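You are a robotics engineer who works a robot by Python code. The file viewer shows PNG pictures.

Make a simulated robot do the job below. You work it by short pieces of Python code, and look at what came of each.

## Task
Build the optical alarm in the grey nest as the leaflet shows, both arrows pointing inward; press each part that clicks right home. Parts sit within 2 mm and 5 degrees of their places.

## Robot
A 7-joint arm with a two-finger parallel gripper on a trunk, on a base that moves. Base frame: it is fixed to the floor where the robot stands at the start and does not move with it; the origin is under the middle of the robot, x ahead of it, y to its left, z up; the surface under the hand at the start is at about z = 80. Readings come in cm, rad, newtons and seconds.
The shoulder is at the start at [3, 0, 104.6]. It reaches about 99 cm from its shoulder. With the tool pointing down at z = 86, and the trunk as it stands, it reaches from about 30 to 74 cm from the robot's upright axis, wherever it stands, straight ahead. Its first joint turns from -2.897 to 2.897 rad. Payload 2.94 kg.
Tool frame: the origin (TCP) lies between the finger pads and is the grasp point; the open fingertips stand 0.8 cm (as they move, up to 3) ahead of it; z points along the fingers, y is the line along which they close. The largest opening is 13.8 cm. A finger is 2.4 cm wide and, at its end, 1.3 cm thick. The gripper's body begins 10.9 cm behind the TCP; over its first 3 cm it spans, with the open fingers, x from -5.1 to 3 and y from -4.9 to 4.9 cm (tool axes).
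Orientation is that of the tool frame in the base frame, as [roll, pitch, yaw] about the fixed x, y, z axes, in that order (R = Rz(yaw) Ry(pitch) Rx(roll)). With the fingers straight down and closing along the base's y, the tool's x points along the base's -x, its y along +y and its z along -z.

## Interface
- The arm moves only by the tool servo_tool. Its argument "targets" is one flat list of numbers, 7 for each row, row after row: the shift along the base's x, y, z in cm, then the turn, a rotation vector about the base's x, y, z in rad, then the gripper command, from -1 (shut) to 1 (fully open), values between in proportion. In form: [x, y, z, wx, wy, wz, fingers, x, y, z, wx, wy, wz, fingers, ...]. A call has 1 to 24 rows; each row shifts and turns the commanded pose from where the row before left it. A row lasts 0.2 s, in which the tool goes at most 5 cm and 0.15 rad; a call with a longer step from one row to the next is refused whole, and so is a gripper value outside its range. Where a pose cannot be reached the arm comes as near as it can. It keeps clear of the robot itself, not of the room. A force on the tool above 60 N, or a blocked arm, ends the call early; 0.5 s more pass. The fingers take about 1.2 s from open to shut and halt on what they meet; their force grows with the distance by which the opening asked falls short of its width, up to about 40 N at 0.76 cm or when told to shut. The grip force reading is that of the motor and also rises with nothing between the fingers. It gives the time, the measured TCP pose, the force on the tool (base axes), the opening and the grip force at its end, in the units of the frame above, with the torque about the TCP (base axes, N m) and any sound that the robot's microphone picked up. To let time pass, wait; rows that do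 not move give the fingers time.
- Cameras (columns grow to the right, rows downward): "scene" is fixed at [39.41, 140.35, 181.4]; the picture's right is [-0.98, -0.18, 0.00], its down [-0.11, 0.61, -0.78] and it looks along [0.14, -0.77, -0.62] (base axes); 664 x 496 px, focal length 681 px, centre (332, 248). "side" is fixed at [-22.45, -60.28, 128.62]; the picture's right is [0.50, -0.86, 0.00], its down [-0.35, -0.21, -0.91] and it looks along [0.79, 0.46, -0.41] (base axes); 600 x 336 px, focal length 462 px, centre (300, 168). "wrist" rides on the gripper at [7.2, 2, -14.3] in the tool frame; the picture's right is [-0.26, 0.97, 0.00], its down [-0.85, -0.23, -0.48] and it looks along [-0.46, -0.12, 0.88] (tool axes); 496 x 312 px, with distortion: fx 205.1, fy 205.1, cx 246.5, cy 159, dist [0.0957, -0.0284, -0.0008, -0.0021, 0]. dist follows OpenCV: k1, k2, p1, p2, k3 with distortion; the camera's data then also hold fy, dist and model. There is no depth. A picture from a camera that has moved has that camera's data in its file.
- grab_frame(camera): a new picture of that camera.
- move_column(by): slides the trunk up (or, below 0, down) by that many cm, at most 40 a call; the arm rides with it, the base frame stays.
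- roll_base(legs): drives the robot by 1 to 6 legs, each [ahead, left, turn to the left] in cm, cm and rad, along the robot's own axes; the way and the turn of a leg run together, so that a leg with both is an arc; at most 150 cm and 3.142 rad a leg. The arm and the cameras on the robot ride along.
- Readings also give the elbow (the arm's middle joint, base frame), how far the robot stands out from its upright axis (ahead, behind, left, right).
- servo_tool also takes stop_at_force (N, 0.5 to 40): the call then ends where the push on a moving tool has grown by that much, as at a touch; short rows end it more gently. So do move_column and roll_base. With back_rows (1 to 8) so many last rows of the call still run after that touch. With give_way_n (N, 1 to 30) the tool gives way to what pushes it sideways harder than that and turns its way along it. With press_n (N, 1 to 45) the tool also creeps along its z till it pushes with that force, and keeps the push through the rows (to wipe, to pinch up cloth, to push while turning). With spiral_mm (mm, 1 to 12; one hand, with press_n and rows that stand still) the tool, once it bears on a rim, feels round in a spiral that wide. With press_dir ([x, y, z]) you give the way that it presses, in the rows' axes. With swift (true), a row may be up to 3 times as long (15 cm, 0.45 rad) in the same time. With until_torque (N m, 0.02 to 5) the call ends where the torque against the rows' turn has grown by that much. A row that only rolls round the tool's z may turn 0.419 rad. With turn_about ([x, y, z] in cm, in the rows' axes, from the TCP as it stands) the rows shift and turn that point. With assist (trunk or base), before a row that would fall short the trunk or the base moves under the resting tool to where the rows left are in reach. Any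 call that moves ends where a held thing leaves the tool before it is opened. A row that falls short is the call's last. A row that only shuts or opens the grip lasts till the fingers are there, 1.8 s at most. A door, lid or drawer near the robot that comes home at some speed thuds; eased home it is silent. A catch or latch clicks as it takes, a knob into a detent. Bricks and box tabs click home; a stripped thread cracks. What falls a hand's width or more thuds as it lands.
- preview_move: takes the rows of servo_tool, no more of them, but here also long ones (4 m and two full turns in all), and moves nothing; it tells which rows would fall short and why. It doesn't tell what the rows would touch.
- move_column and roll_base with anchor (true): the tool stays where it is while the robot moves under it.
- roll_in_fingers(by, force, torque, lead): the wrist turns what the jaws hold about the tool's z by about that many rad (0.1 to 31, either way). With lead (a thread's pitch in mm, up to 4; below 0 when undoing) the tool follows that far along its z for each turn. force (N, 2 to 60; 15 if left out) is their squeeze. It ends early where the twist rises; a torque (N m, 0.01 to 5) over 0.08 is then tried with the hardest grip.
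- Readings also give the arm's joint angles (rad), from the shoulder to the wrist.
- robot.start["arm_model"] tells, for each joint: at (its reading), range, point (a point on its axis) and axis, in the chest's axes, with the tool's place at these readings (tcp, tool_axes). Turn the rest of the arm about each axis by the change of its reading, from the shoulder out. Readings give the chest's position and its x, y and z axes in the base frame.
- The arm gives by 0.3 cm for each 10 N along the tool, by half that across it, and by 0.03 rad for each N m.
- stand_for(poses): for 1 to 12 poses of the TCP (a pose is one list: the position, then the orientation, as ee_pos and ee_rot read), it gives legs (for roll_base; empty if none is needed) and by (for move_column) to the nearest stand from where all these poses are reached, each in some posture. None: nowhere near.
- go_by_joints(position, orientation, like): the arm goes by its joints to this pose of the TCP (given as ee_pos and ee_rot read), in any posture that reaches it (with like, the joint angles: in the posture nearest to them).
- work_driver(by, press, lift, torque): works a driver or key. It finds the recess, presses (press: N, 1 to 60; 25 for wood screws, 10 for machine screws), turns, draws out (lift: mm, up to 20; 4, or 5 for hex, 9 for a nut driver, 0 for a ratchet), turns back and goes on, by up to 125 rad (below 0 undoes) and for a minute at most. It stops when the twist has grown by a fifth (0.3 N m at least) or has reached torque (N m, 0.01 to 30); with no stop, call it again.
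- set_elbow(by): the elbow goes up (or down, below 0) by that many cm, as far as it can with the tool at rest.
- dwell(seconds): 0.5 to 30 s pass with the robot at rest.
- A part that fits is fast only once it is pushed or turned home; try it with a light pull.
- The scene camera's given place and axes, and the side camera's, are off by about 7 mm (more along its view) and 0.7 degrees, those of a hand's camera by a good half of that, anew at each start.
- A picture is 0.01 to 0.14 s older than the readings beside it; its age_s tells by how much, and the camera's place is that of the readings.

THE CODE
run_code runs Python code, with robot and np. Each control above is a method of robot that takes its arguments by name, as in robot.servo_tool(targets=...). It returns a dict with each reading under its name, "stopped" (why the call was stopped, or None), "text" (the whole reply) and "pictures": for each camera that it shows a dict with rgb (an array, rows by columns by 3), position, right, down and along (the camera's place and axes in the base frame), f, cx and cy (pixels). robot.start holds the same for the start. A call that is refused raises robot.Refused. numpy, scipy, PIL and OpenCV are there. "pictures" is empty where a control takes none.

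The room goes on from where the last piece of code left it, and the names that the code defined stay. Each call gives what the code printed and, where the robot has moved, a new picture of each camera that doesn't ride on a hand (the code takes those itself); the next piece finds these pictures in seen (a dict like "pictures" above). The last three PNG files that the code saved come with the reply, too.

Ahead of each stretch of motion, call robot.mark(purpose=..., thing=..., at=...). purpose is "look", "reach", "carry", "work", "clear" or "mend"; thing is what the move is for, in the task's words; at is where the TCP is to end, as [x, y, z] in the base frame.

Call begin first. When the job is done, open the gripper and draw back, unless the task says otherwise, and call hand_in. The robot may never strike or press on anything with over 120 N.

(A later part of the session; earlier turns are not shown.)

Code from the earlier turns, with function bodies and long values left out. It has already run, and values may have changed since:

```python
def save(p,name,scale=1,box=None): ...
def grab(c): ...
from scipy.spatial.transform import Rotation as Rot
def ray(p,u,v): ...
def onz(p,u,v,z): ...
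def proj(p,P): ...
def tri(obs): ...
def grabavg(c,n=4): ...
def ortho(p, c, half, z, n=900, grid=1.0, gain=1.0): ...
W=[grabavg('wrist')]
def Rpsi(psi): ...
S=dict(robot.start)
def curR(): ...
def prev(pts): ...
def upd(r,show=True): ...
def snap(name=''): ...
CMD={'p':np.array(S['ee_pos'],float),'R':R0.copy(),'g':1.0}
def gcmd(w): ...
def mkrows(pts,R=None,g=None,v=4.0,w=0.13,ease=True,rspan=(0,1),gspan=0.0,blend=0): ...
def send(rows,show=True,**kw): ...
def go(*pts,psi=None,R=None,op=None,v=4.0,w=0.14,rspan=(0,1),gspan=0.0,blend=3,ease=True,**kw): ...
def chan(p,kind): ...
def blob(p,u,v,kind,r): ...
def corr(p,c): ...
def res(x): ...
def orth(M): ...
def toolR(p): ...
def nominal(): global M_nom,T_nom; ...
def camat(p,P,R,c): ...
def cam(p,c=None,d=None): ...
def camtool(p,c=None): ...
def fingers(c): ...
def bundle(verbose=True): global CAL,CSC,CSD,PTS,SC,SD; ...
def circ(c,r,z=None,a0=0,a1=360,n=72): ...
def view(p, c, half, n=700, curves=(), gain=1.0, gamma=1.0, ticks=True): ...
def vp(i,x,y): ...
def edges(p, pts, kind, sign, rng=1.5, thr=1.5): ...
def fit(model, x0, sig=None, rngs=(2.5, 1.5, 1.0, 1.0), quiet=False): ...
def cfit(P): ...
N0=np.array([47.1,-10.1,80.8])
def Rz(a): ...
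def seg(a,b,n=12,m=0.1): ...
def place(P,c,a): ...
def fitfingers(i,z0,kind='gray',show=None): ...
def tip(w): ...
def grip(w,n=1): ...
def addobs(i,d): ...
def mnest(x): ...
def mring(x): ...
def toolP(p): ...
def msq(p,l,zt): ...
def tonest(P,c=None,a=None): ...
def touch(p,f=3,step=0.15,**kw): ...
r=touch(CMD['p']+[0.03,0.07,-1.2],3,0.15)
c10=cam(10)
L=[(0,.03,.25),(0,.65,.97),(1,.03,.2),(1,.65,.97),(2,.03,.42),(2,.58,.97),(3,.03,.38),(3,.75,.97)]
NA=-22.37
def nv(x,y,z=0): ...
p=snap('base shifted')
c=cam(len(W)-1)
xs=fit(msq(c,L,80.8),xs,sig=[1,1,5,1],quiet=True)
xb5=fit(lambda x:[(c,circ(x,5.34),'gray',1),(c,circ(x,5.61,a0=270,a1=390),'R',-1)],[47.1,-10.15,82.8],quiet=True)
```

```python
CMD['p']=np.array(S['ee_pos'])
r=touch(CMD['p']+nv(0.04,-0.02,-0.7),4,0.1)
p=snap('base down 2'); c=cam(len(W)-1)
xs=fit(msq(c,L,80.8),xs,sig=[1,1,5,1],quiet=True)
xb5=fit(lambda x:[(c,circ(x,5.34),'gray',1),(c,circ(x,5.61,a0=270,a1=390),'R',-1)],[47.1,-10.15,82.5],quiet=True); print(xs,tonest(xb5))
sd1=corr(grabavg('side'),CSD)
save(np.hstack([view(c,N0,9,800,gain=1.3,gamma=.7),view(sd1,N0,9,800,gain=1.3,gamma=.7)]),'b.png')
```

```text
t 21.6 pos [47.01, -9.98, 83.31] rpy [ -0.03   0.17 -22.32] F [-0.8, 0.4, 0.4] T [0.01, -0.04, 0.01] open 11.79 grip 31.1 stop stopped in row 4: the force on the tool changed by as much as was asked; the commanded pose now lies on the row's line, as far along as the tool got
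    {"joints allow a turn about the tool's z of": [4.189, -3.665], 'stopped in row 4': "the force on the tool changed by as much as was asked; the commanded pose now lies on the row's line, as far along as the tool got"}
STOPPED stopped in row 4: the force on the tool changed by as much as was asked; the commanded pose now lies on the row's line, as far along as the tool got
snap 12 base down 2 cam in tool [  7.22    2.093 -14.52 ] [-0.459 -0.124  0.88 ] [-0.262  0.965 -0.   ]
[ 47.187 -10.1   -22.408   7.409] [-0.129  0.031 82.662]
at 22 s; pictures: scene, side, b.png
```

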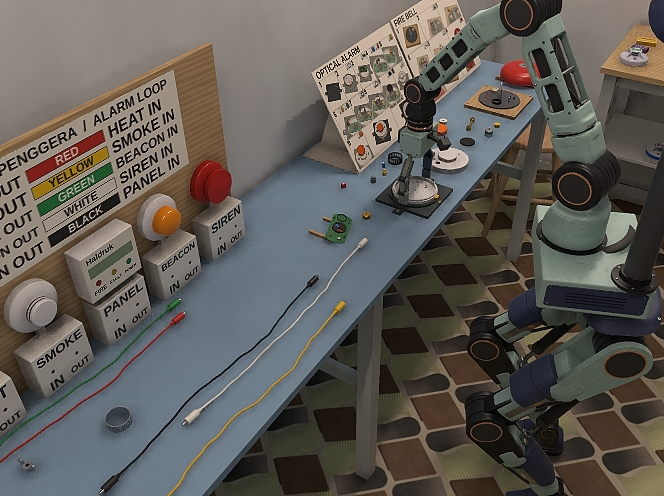

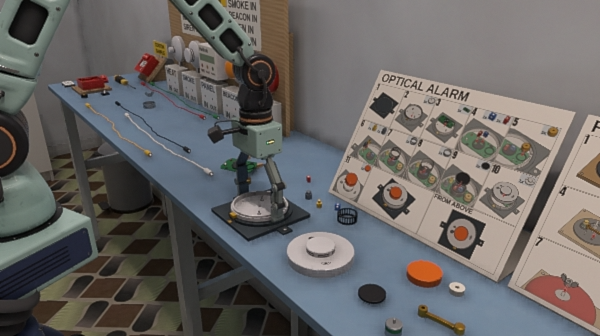

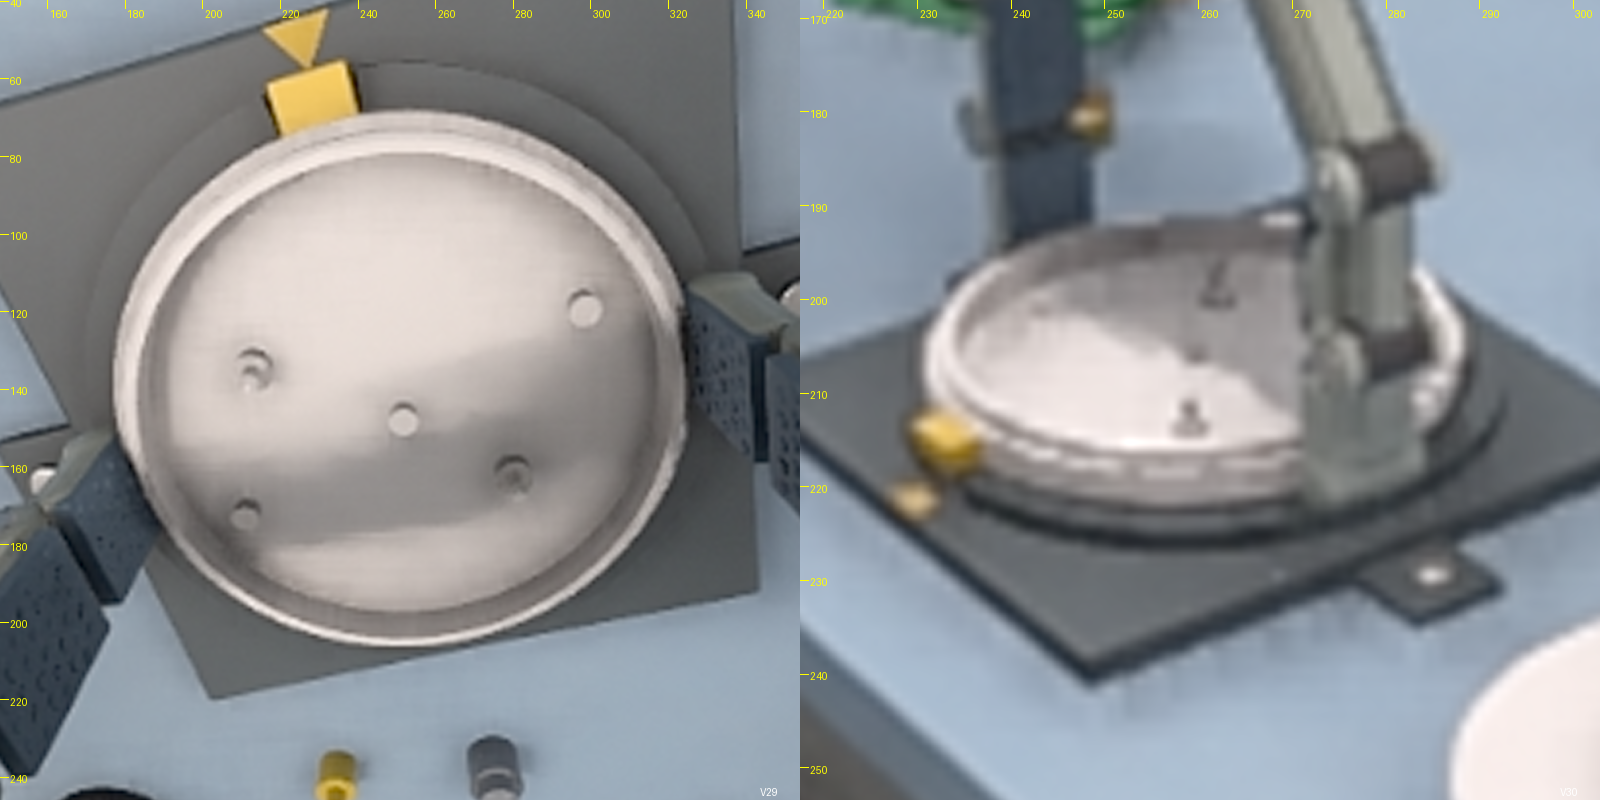

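```python
def rel(d,n=1,still=0,rz=0,**kw):
    d=np.array(d,float); g=CMD['g']
    r=send([list(d/n)+[0,0,np.radians(rz)/n,g]]*n+[[0]*6+[g]]*still,**kw)
    CMD['p']=np.array(S['ee_pos'],float) if r['stopped'] else CMD['p']+d; CMD['R']=Rz(rz)@CMD['R']
    return r
def where(r):
    Fz=r.get('mean force',r['ft_force'])[2]; T=r['wrist_torque']
    print('contact (nest axes)',np.array([-T[1],T[0],0])/Fz*100@Rz(NA),'Fz',Fz)
r=rel(nv(0.03,0,-0.15),1,3); where(r)
```

```text
t 22.4 pos [47.0, -10.12, 83.34] rpy [ -0.03  -0.06 -22.32] F [0.6, 0.5, 4.8] T [-0.02, -0.04, -0.02] open 11.79 grip 31.7 stop None
    {'mean force': [-0.58, 0.28, 3.75], "joints allow a turn about the tool's z of": [4.189, -3.665]}
contact (nest axes) [ 1.189 -0.087  0.   ] Fz 3.75
at 22 s; pictures: scene, side
```

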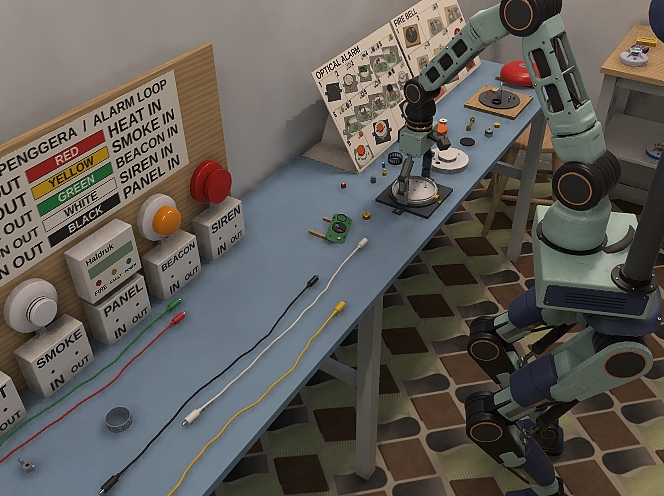

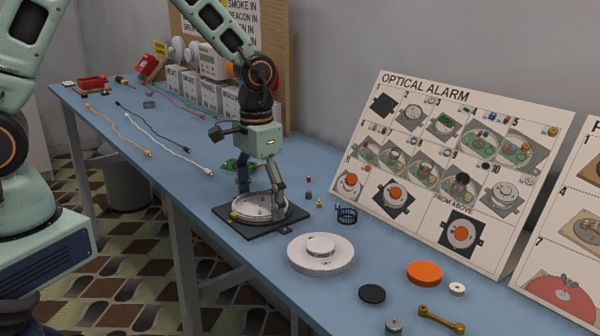

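```python
def chk():
    global xs
    p=snap('base chk'); c=cam(len(W)-1)
    xs=fit(msq(c,L,80.8),xs,sig=[1,1,5,1],quiet=True)
    xb5=fit(lambda x:[(c,circ(x,5.34),'gray',1),(c,circ(x,5.61,a0=270,a1=390),'R',-1)],[47.1,-10.15,82.6],quiet=True); print(xs,tonest(xb5))
    sd1=corr(grabavg('side'),CSD)
    save(np.hstack([view(c,N0,9,800,gain=1.3,gamma=.7),view(sd1,N0,9,800,gain=1.3,gamma=.7)]),'b.png')
chk()
```

```text
snap 13 base chk cam in tool [  7.259   2.172 -14.259] [-0.458 -0.123  0.881] [-0.262  0.965 -0.001]
[ 47.102 -10.176 -22.413   7.408] [-0.038  0.011 82.682]
at 22 s; pictures: b.png
```

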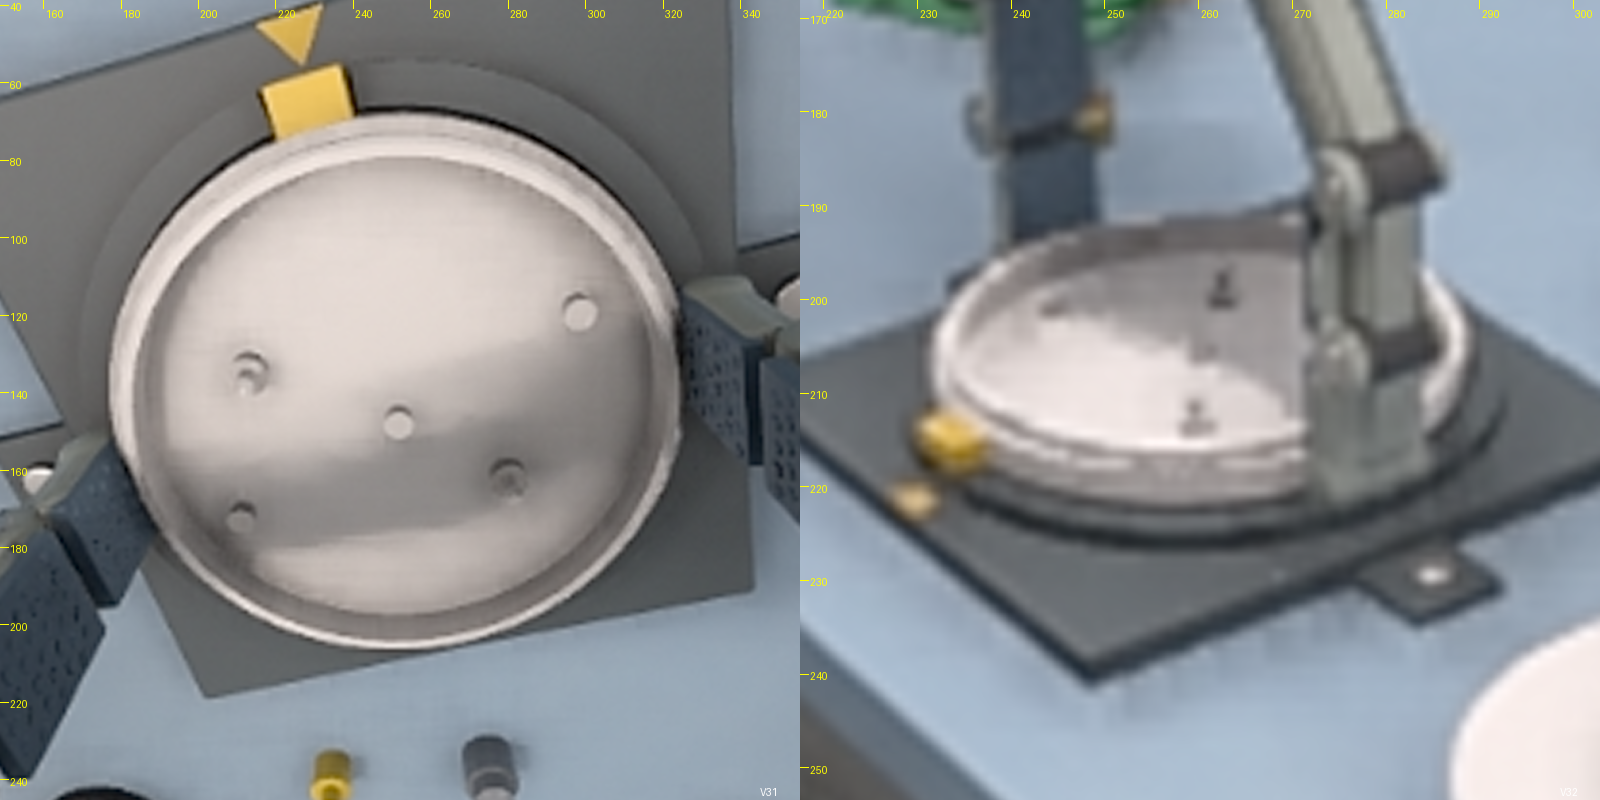

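```python
robot.mark(purpose='clear',thing='white base of the alarm',at=[47.1,-10.15,86.5])
grip(12.6)
go(CMD['p']+[0,0,3.3],v=2)
p=snap('base placed'); c=cam(len(W)-1)
xs=fit(msq(c,L,80.8),xs,sig=[1,1,5,1],quiet=True)
xb5=fit(lambda x:[(c,circ(x,5.34),'gray',1),(c,circ(x,5.61,a0=270,a1=390),'R',-1)],[47.1,-10.15,82.1]); print(xs,tonest(xb5))
sd1=corr(grabavg('side'),CSD); sc1=corr(grabavg('scene'),CSC)
save(np.hstack([view(q,N0,9,700,gain=1.3,gamma=.7) for q in (c,sd1,sc1)]),'b.png')
PC=np.array([64,8.7,80.9])
save(np.vstack([np.hstack([view(cam(i),PC,5.8,650,gain=1.4,gamma=.8) for i in ii]) for ii in [(2,3,4),(7,6,8)]]),'a.png')
```

```text
t 23.4 pos [47.0, -10.13, 83.34] rpy [ -0.03   0.06 -22.32] F [-0.4, 0.0, -0.3] T [0.0, -0.03, 0.02] open 12.58 grip 0.1 stop None
    {'mean force': [-0.42, -0.23, 0.26], "joints allow a turn about the tool's z of": [4.189, -3.665]}
t 24.3 pos [46.91, -10.1, 86.42] rpy [ -0.03   0.06 -22.32] F [-0.4, -0.2, 0.3] T [0.0, -0.01, -0.05] open 12.58 grip 0.1 stop None
    {"joints allow a turn about the tool's z of": [4.189, -3.665]}
   err [-0.128 -0.109 -0.04 ]
snap 14 base placed cam in tool [  7.103   2.248 -14.434] [-0.458 -0.125  0.88 ] [-0.262  0.965  0.001]
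fit [ 47.169 -10.195  81.988] [(72, -0.1, 0.15), (72, 0.1, 0.19)]
[ 47.09  -10.187 -22.406   7.391] [ 0.076  0.023 81.988]
at 24 s; pictures: scene, side, a.png
```

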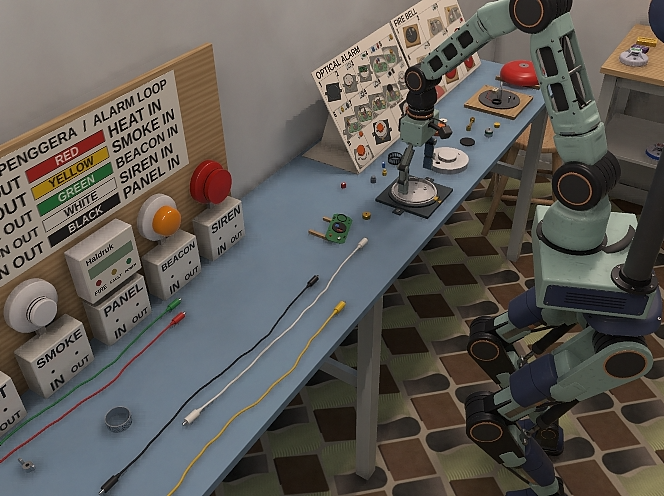

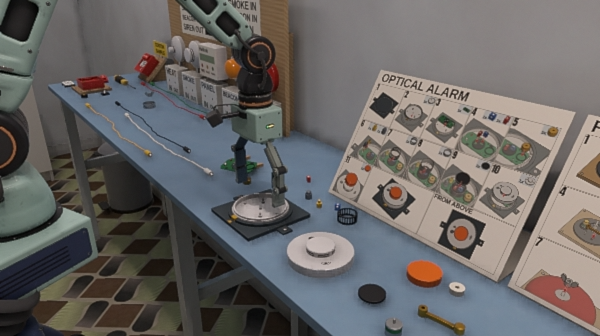

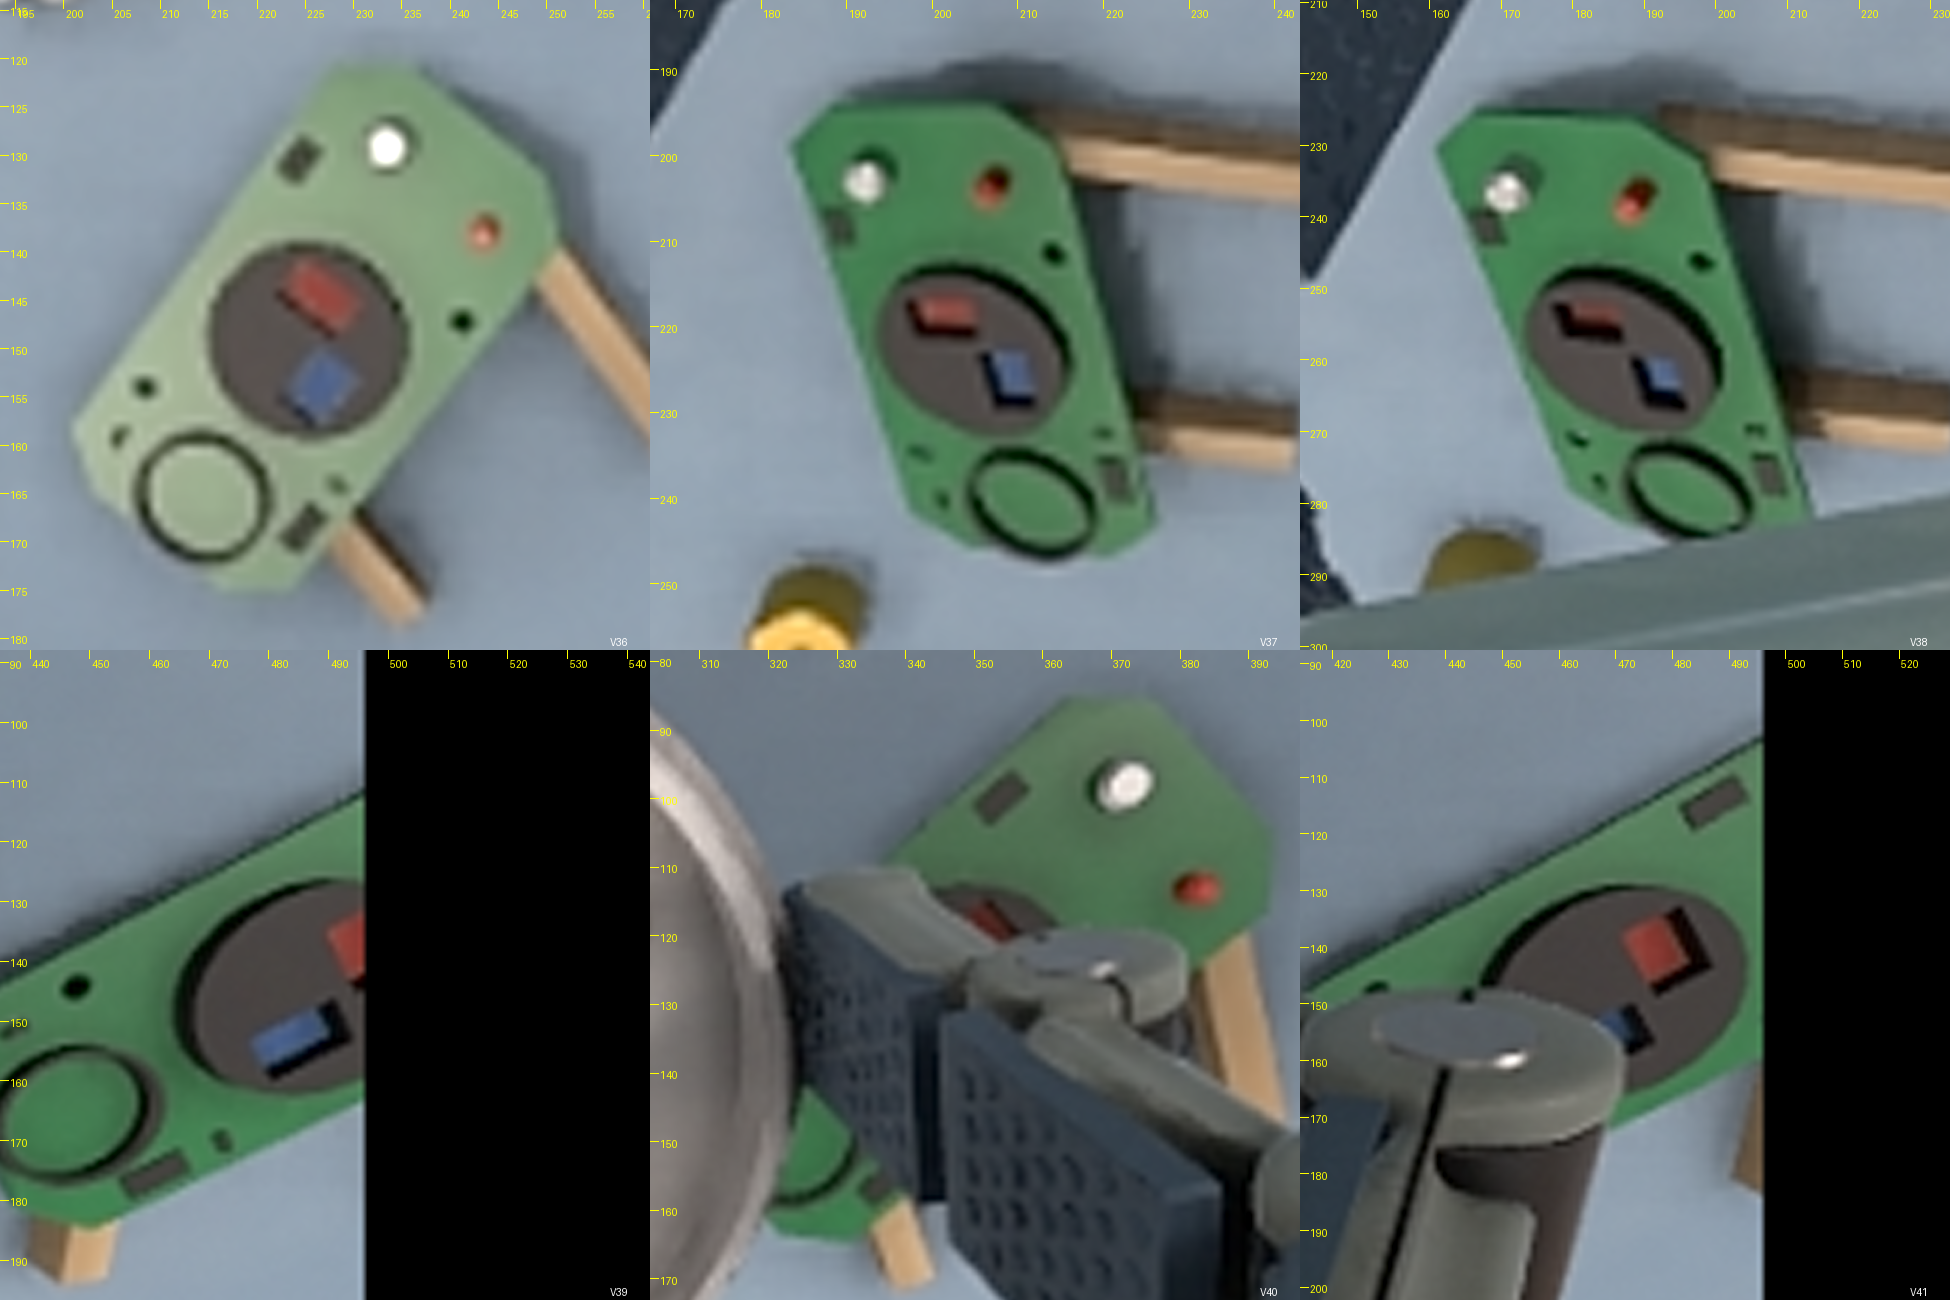

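View /workdir/runs/start0/b.png

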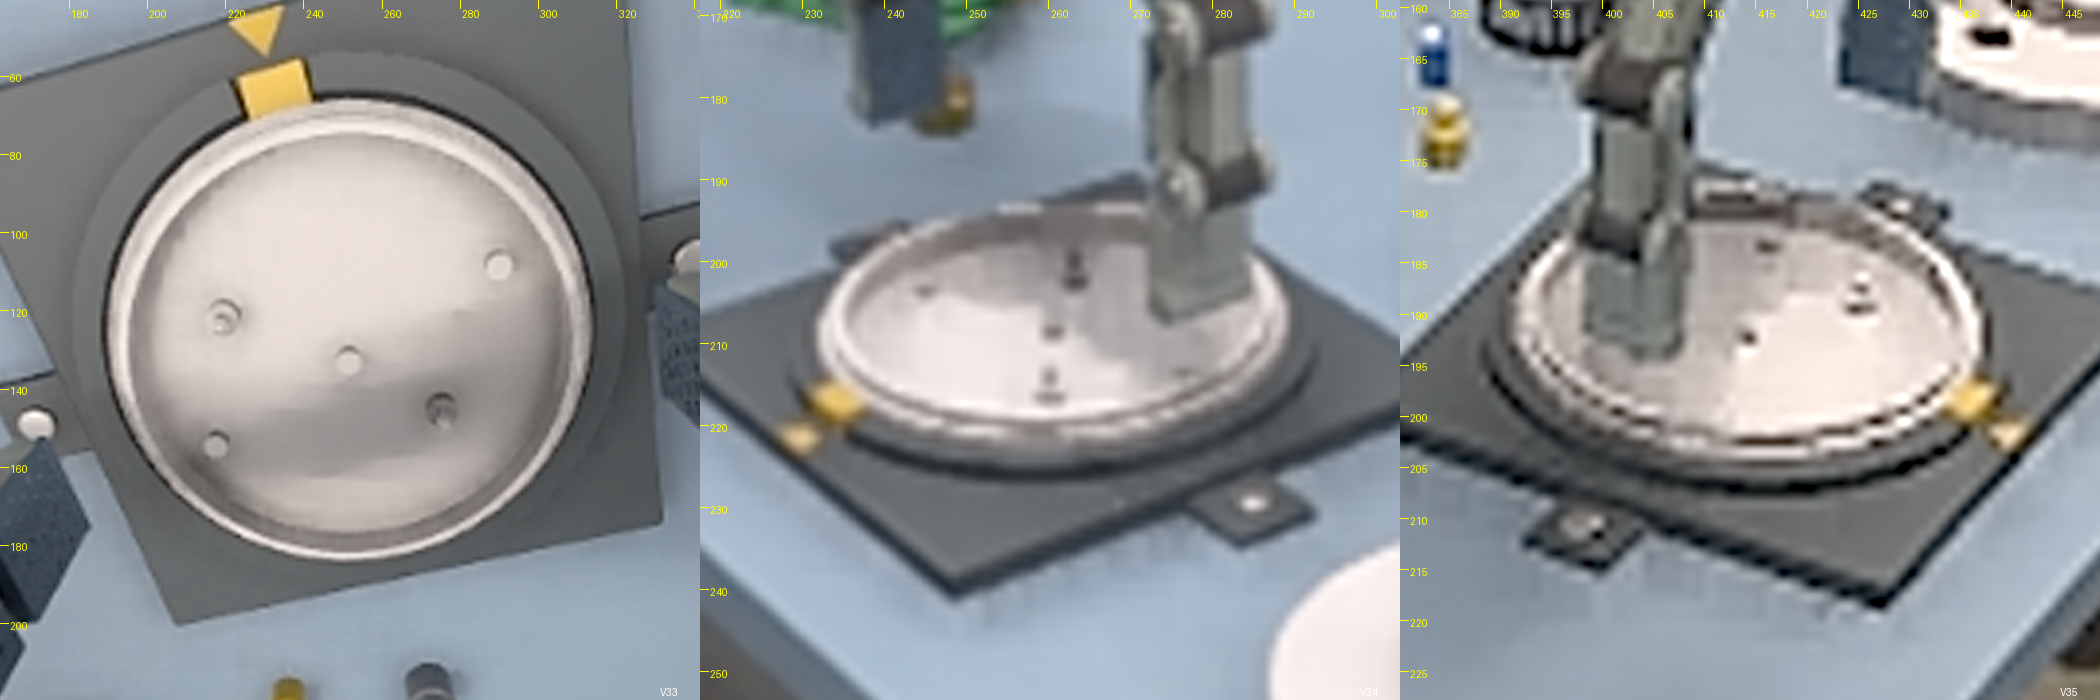

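```python
c2,c3,c4,c6,c7,c8=[cam(i) for i in (2,3,4,6,7,8)]
cs={'nearL':[(c2,227.5,120.8),(c3,183.3,199),(c4,161,230.5),(c6,363,85.2)],
'endLn':[(c2,236,120.6),(c3,188.3,193.8),(c4,166.5,224.6),(c6,375.8,85.5)],
'endLf':[(c2,249.5,131.7),(c3,207.5,194),(c4,189,226.3),(c6,393.3,105)],
'farL':[(c2,251.7,139.5),(c3,214.3,198.5),(c4,198.3,231.8),(c6,393,116.3)],
'farR':[(c2,223.5,175),(c3,226.2,242.5),(c7,452,184.5),(c6,334,164.3)],
'nearR':[(c2,200.8,158),(c3,197.7,241.3),(c4,179.3,278)]}
PP={}
for k,o in cs.items(): X,e=tri(o); PP[k]=X; print(k,X,e)
A=np.array(list(PP.values())+[PTS['holeA'],PTS['holeB']]); m=A.mean(0); n=np.linalg.svd(A-m)[2][2]; n*=np.sign(n[2]); print(n,np.degrees(np.arccos(n[2])),(A-m)@n)
ey=PP['nearL']-PP['nearR']+PP['farL']-PP['farR']; ey-=n*(ey@n); ey/=np.linalg.norm(ey); ex=np.cross(ey,n); RB=np.stack([ex,ey,n],1); print(RB)
OB=np.mean([PP[k] for k in('nearL','nearR','farL','farR')],0); print(OB)
for k,X in {**PP,**{k:PTS[k] for k in('holeA','holeB','sw','led')}}.items(): print(k,(X-OB)@RB)
def inframe(p,O,R):
    q=dict(p); q['position']=(p['position']-O)@R
    for k in('right','down','along'): q[k]=p[k]@R
    return q
c14=cam(14)
NC=np.array([47.15,-10.17,0]); 
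save(np.hstack([ortho(inframe(c2,OB,RB),(0,0),6.5,0,900,gain=1.4),ortho(inframe(c14,np.r_[xb5[:2],0],Rz(NA)),(0,0),6.5,81.35,900,gain=1.3)]),'a.png')
print(tri([(c2,237.7,177),(c3,242.3,235),(c4,234,268.7)]),tri([(c2,234.6,178.7),(c3,242,236.8),(c4,232.7,272)]))
print([onz(c4,*a,81) for a in [(198,230),(199,234.5),(240,235),(239,239.5)]],onz(c4,192.3,223.7,79.95))
```

```text
nearL [61.743 12.502 79.914] [array([-0.1,  0. ]), array([ 0.1, -0.1]), array([-0.3, -0.1]), array([0.1, 0.2])]
endLn [62.843 13.331 80.011] [array([-0.4, -0.1]), array([ 0.1, -0.3]), array([-0.1, -0. ]), array([0.3, 0.4])]
endLf [65.738 13.143 80.706] [array([0.2, 0.3]), array([-0.4, -0.1]), array([-0.2, -0.3]), array([-0.2,  0.3])]
farL [66.655 12.36  81.052] [array([-0. , -0.2]), array([0.3, 0.1]), array([-0.4, -0. ]), array([-0. ,  0.2])]
farR [66.137  4.162 81.796] [array([ 0.6, -0.3]), array([-0.1,  0.5]), array([ 0.3, -0. ]), array([-0.7,  0.1])]
nearR [61.202  4.226 80.582] [array([ 0., -0.]), array([-0.2,  0. ]), array([0.3, 0. ])]
[-0.23   0.104  0.968] 14.622293283921204 [ 0.038 -0.035 -0.049 -0.006 -0.017 -0.049  0.071  0.046]
[[ 0.971  0.065 -0.23 ]
 [-0.042  0.994  0.104]
 [ 0.236 -0.091  0.968]]
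[63.934  8.313 80.836]
nearL [-2.521  4.104  0.047]
endLn [-1.466  4.99  -0.027]
endLf [ 1.517  4.929 -0.041]
farL [2.521 4.18  0.002]
farR [ 2.54  -4.068 -0.008]
nearR [-2.54  -4.216 -0.04 ]
holeA [1.962 1.981 0.08 ]
holeB [-1.849 -2.72   0.054]
sw [-0.864  3.771  0.611]
led [1.322 3.549 0.425]
(array([68.802,  4.379, 80.739]), [array([-0.2,  0.3]), array([ 0.4, -1.3]), array([-0.5,  1.1])]) (array([68.531,  3.733, 80.644]), [array([-0.1,  0. ]), array([-0. , -0.4]), array([0.1, 0.5])])
[array([66.721, 12.573, 81.   ]), array([66.6  , 11.859, 81.   ]), array([71.236, 10.69 , 81.   ]), array([70.944,  9.993, 81.   ])] [65.801 12.684 79.95 ]
at 24 s; pictures: a.png
```

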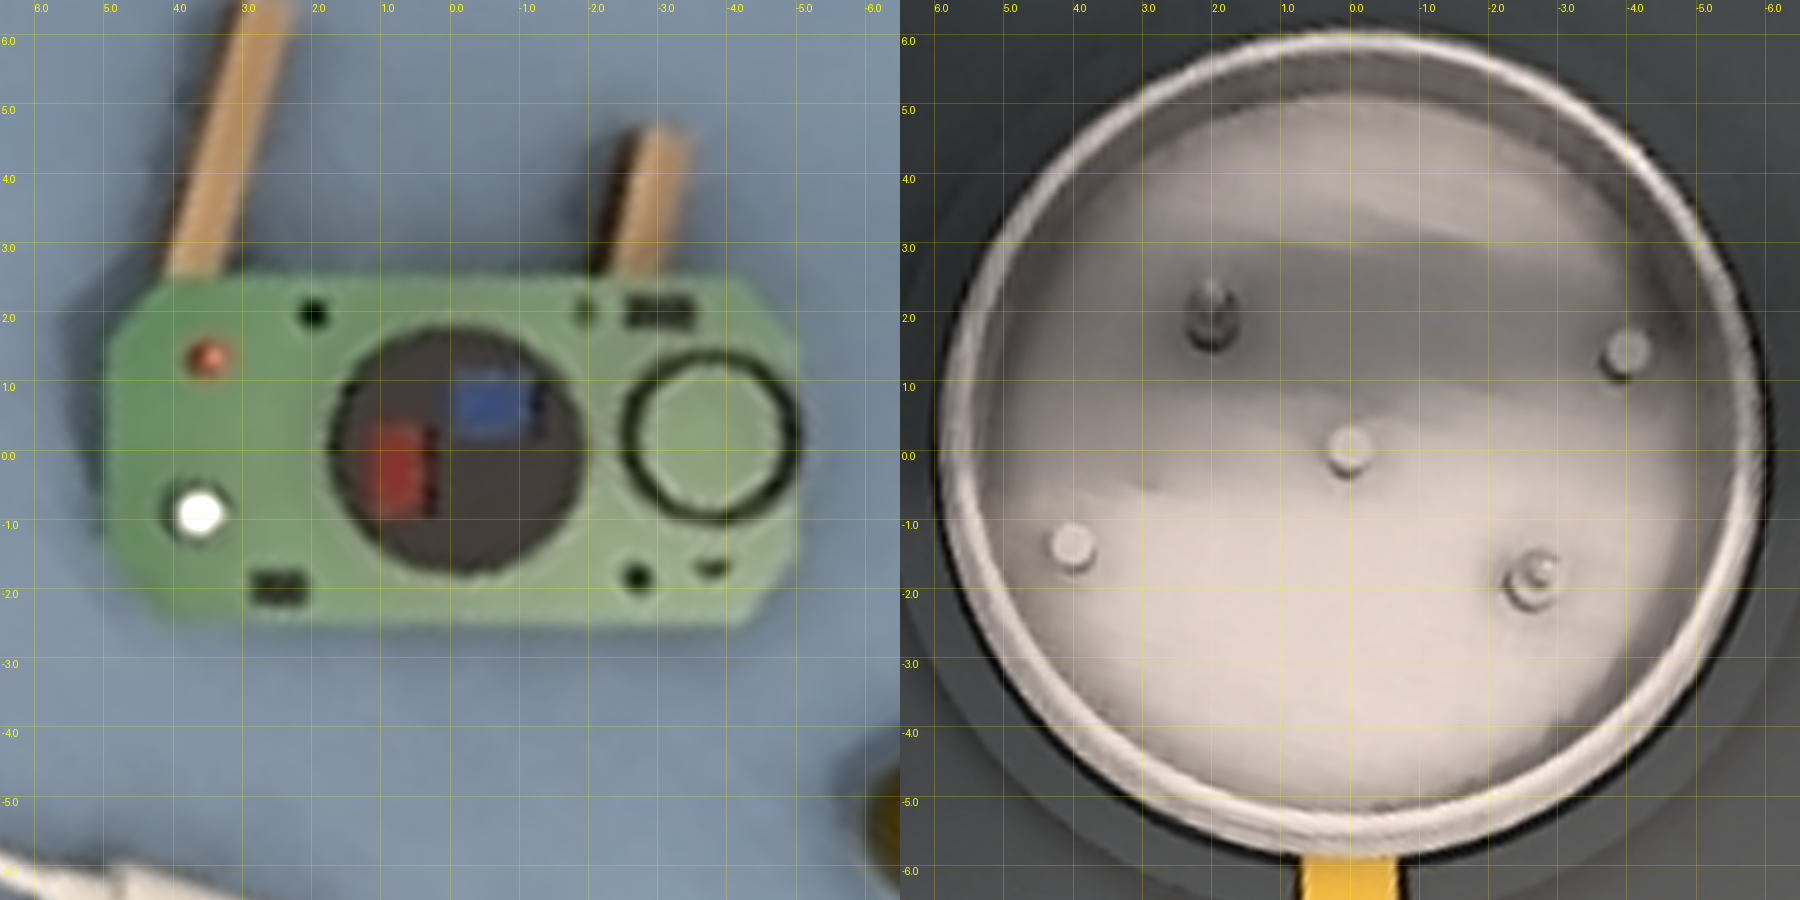

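```python
Rg=np.stack([RB[:,1],RB[:,0],-RB[:,2]],1)
G=OB+RB@[0.05,-2.0,3.0-0.35]
robot.mark(purpose='reach',thing='green circuit board',at=G.round(1).tolist())
CMD['p']=np.array([46.98,-10.08,86.44]); CMD['R']=Rpsi(-22.5)
go((53,-3,90),G+RB[:,2]*6,G+RB[:,2]*2.5,R=Rg,op=5.8,v=3.5,rspan=(0,.88)); p=snap('pcb hover'); save(p,'a.png',3)
fitfingers(len(W)-1,2.95,show='b.png')
```

```text
t 27.1 pos [62.66, 7.02, 86.17] rpy [ 13.67  -5.27 -93.88] F [0.2, -0.7, 0.5] T [0.01, -0.03, -0.01] open 5.76 grip 0.1 stop None
    {"joints allow a turn about the tool's z of": [2.269, -5.411]}
   err [-0.007  0.163  0.157]
snap 15 pcb hover cam in tool [  7.227   1.95  -14.237] [-0.46  -0.127  0.879] [-0.264  0.965  0.001]
fit [2.807 0.004 0.178] [(12, 0.1, 0.13), (12, 0.05, 0.26), (12, 0.3, 0.17), (12, 0.35, 0.35)]
at 27 s; pictures: scene, side, a.png, b.png
```

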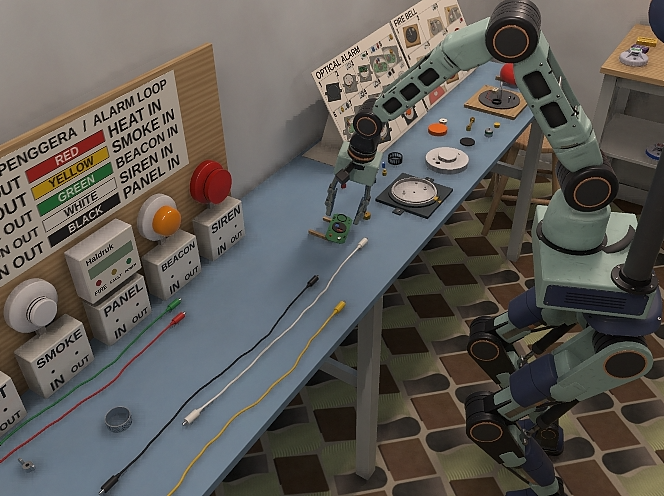

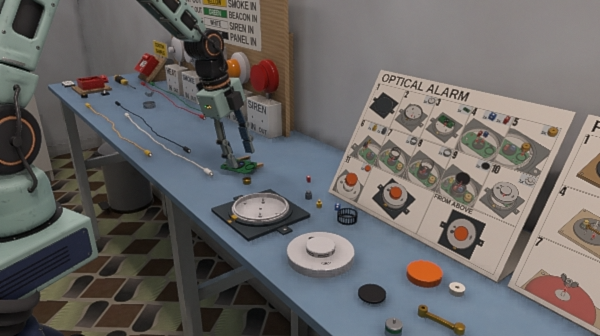

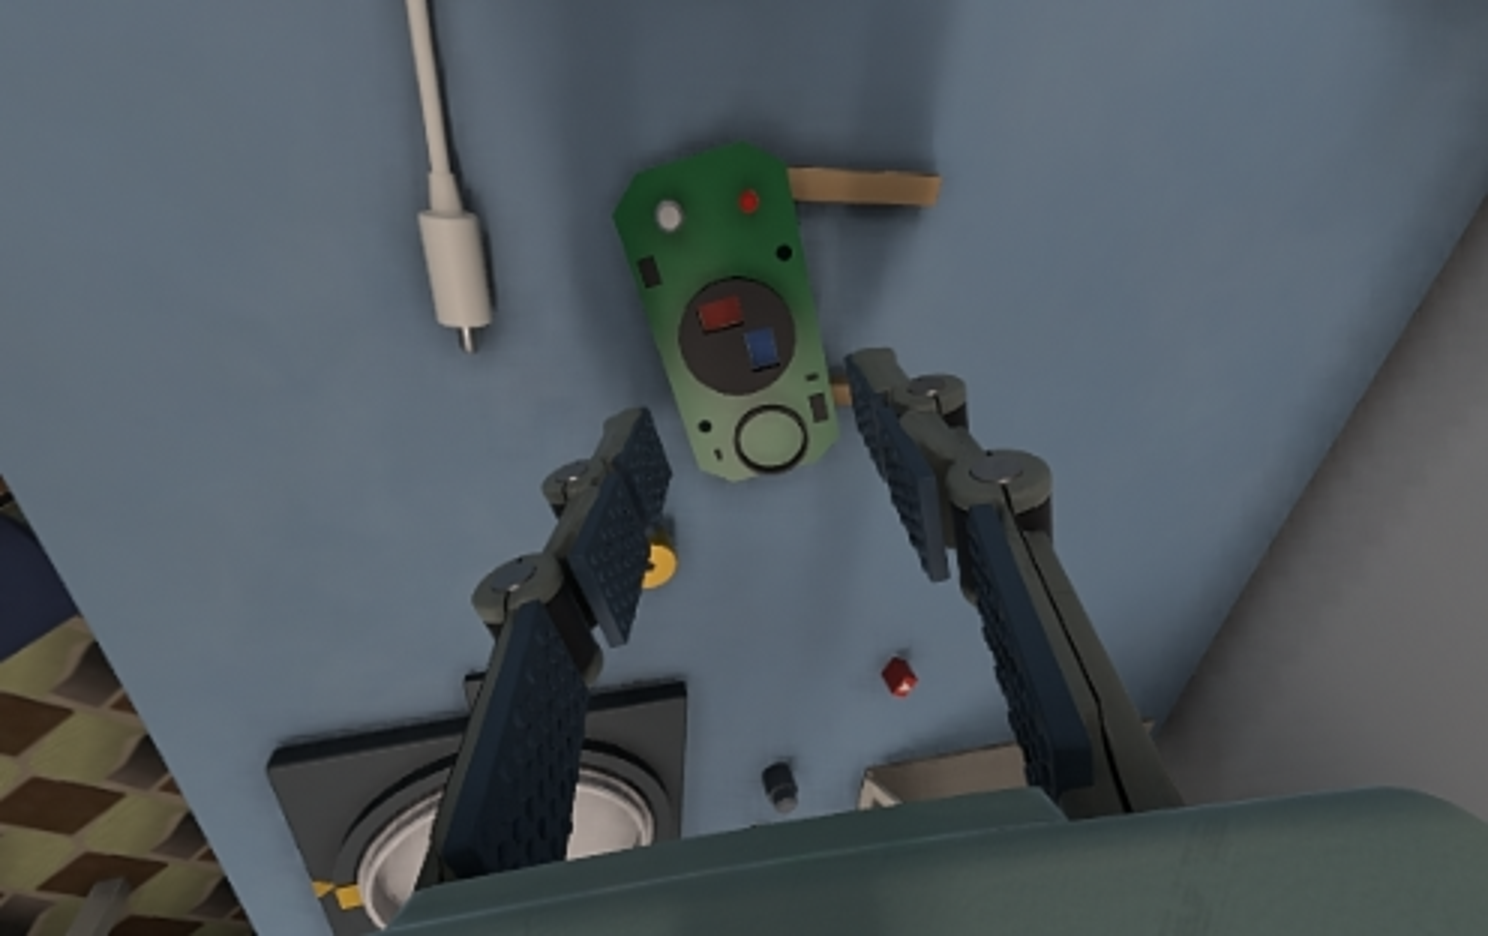

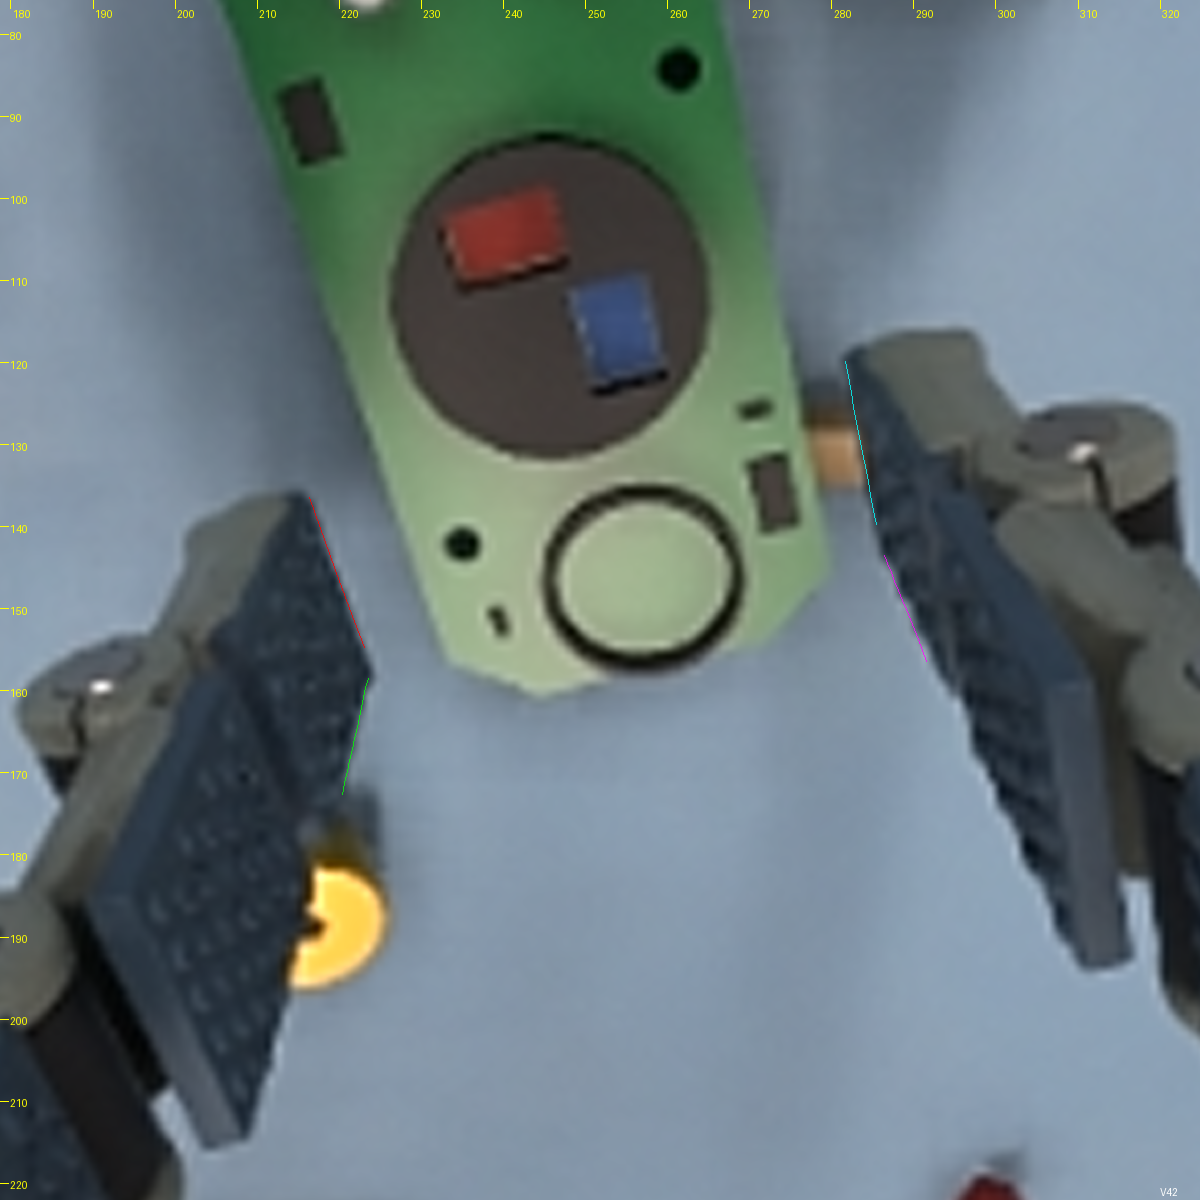

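```python
addobs(15,{'sw':(669,216,7),'led':(749,202,6),'chipA':(650,272,8),'holeA':(784,253,4.3),'holeB':(705,426,4)})
bundle(False); print(W[15]['d'])
c2,c3,c4,c6,c7,c8,c15=[cam(i) for i in (2,3,4,6,7,8,15)]
def pose6(x,Rb): return x[:3],Rb@Rot.from_rotvec(np.radians(x[3:6])).as_matrix()
def pcbpoly(a=2.53,b=4.97,cx=1.5,cy=4.15): return np.array([(a,-cy,0),(a,cy,0),(cx,b,0),(-cx,b,0),(-a,cy,0),(-a,-cy,0),(-cx,-b,0),(cx,-b,0)])
def mp(x):
    O,R=pose6(x,RB); P=pcbpoly(*x[6:10])@R.T+O; out=[]
    for c,ks in [(c15,[0,1,2,3,4,5,7]),(c2,[2,3,4,5,7]),(c3,[4,5,7]),(c4,[4,5]),(c6,[1,2,3])]:
        out+=[(c,seg(P[k],P[(k+1)%8],20 if k in(0,4) else 6,.15),'blue',0) for k in ks]
    return out
xp=fit(mp,[*OB,0,0,0,2.53,4.97,1.5,4.15],sig=[1,1,1,3,3,3,.3,.3,.3,.3],rngs=(1.5,1,1))
OB2,RB2=pose6(xp,RB); print(OB2,RB2)
for k in('holeA','holeB','sw','led','chipA'): print(k,(PTS[k]-OB2)@RB2)
print('TCP in board',(c15['P']-OB2)@RB2, RB2.T@c15['R'])
b15,b2,b3,b4,b7,b8=[inframe(c,OB2,RB2) for c in (c15,c2,c3,c4,c7,c8)]
xd=fit(lambda x:[(b15,circ(x,x[3],x[2],190,350,40),'green',0),(b3,circ(x,x[3],x[2],170,300,30),'green',0),(b4,circ(x,x[3],x[2],170,300,30),'green',0),(b8,circ(x,x[3],x[2],-10,110,30),'green',0),(b15,circ(x,x[3],0,30,150,30),'green',0),(b7,circ(x,x[3],0,170,290,30),'green',0)],[0,0,.4,1.8])
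save(np.vstack([np.hstack([ortho(b,(0,0),2.2,xd[2],650,.5,gain=2) for b in bb]) for bb in [(b15,b2,b3),(b4,b7,b8)]]),'a.png')
```

```text
CAL [-0.287 -0.392  0.494  0.368 -0.18  -0.154] +- [0.028 0.026 0.074 0.065 0.072 0.052] 
 [-0.395  0.081  0.132 -0.122 -0.663  0.331] [-0.138 -0.246  0.101  0.05   0.085  0.12 ] [ 1.159  0.773 -2.518]
[-0.012 -0.009 -0.012 -0.004  0.004  0.007]
fit [63.957  8.261 80.827  0.674  0.682 -0.438  2.521  5.042  1.473  4.235] [(16, 0.01, 0.27), (3, 0.1, 0.17), (4, 0.08, 0.27), (5, 0.01, 0.17), (19, 0.0, 0.24), (6, -0.1, 0.07), (6, -0.18, 0.06), (6, 0.01, 0.12), (6, 0.11, 0.08), (20, 0.0, 0.1), (6, 0.1, 0.07), (6, 0.11, 0.11), (18, -0.01, 0.3), (6, 0.25, 0.13), (6, 0.12, 0.12), (19, -0.01, 0.44), (6, -0.05, 0.11), (6, 0.06, 0.33), (6, -0.03, 0.14), (6, -0.15, 0.19)]
[63.957  8.261 80.827] [[ 0.973  0.07  -0.219]
 [-0.051  0.995  0.091]
 [ 0.225 -0.078  0.971]]
holeA [1.941 2.038 0.111]
holeB [-1.842 -2.683  0.096]
sw [-0.914  3.828  0.589]
led [1.282 3.615 0.432]
chipA [-2.029  2.522  0.079]
TCP in board [-0.013 -1.762  5.336] [[-0.006  1.     0.012]
 [ 1.     0.006 -0.013]
 [-0.013  0.011 -1.   ]]
fit [0.059 0.033 0.528 1.742] [(30, -0.36, 0.35), (30, -0.01, 0.23), (30, 0.18, 0.26), (30, -0.09, 0.16), (29, 0.09, 0.47), (30, 0.08, 0.19)]
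at 27 s; pictures: a.png
```

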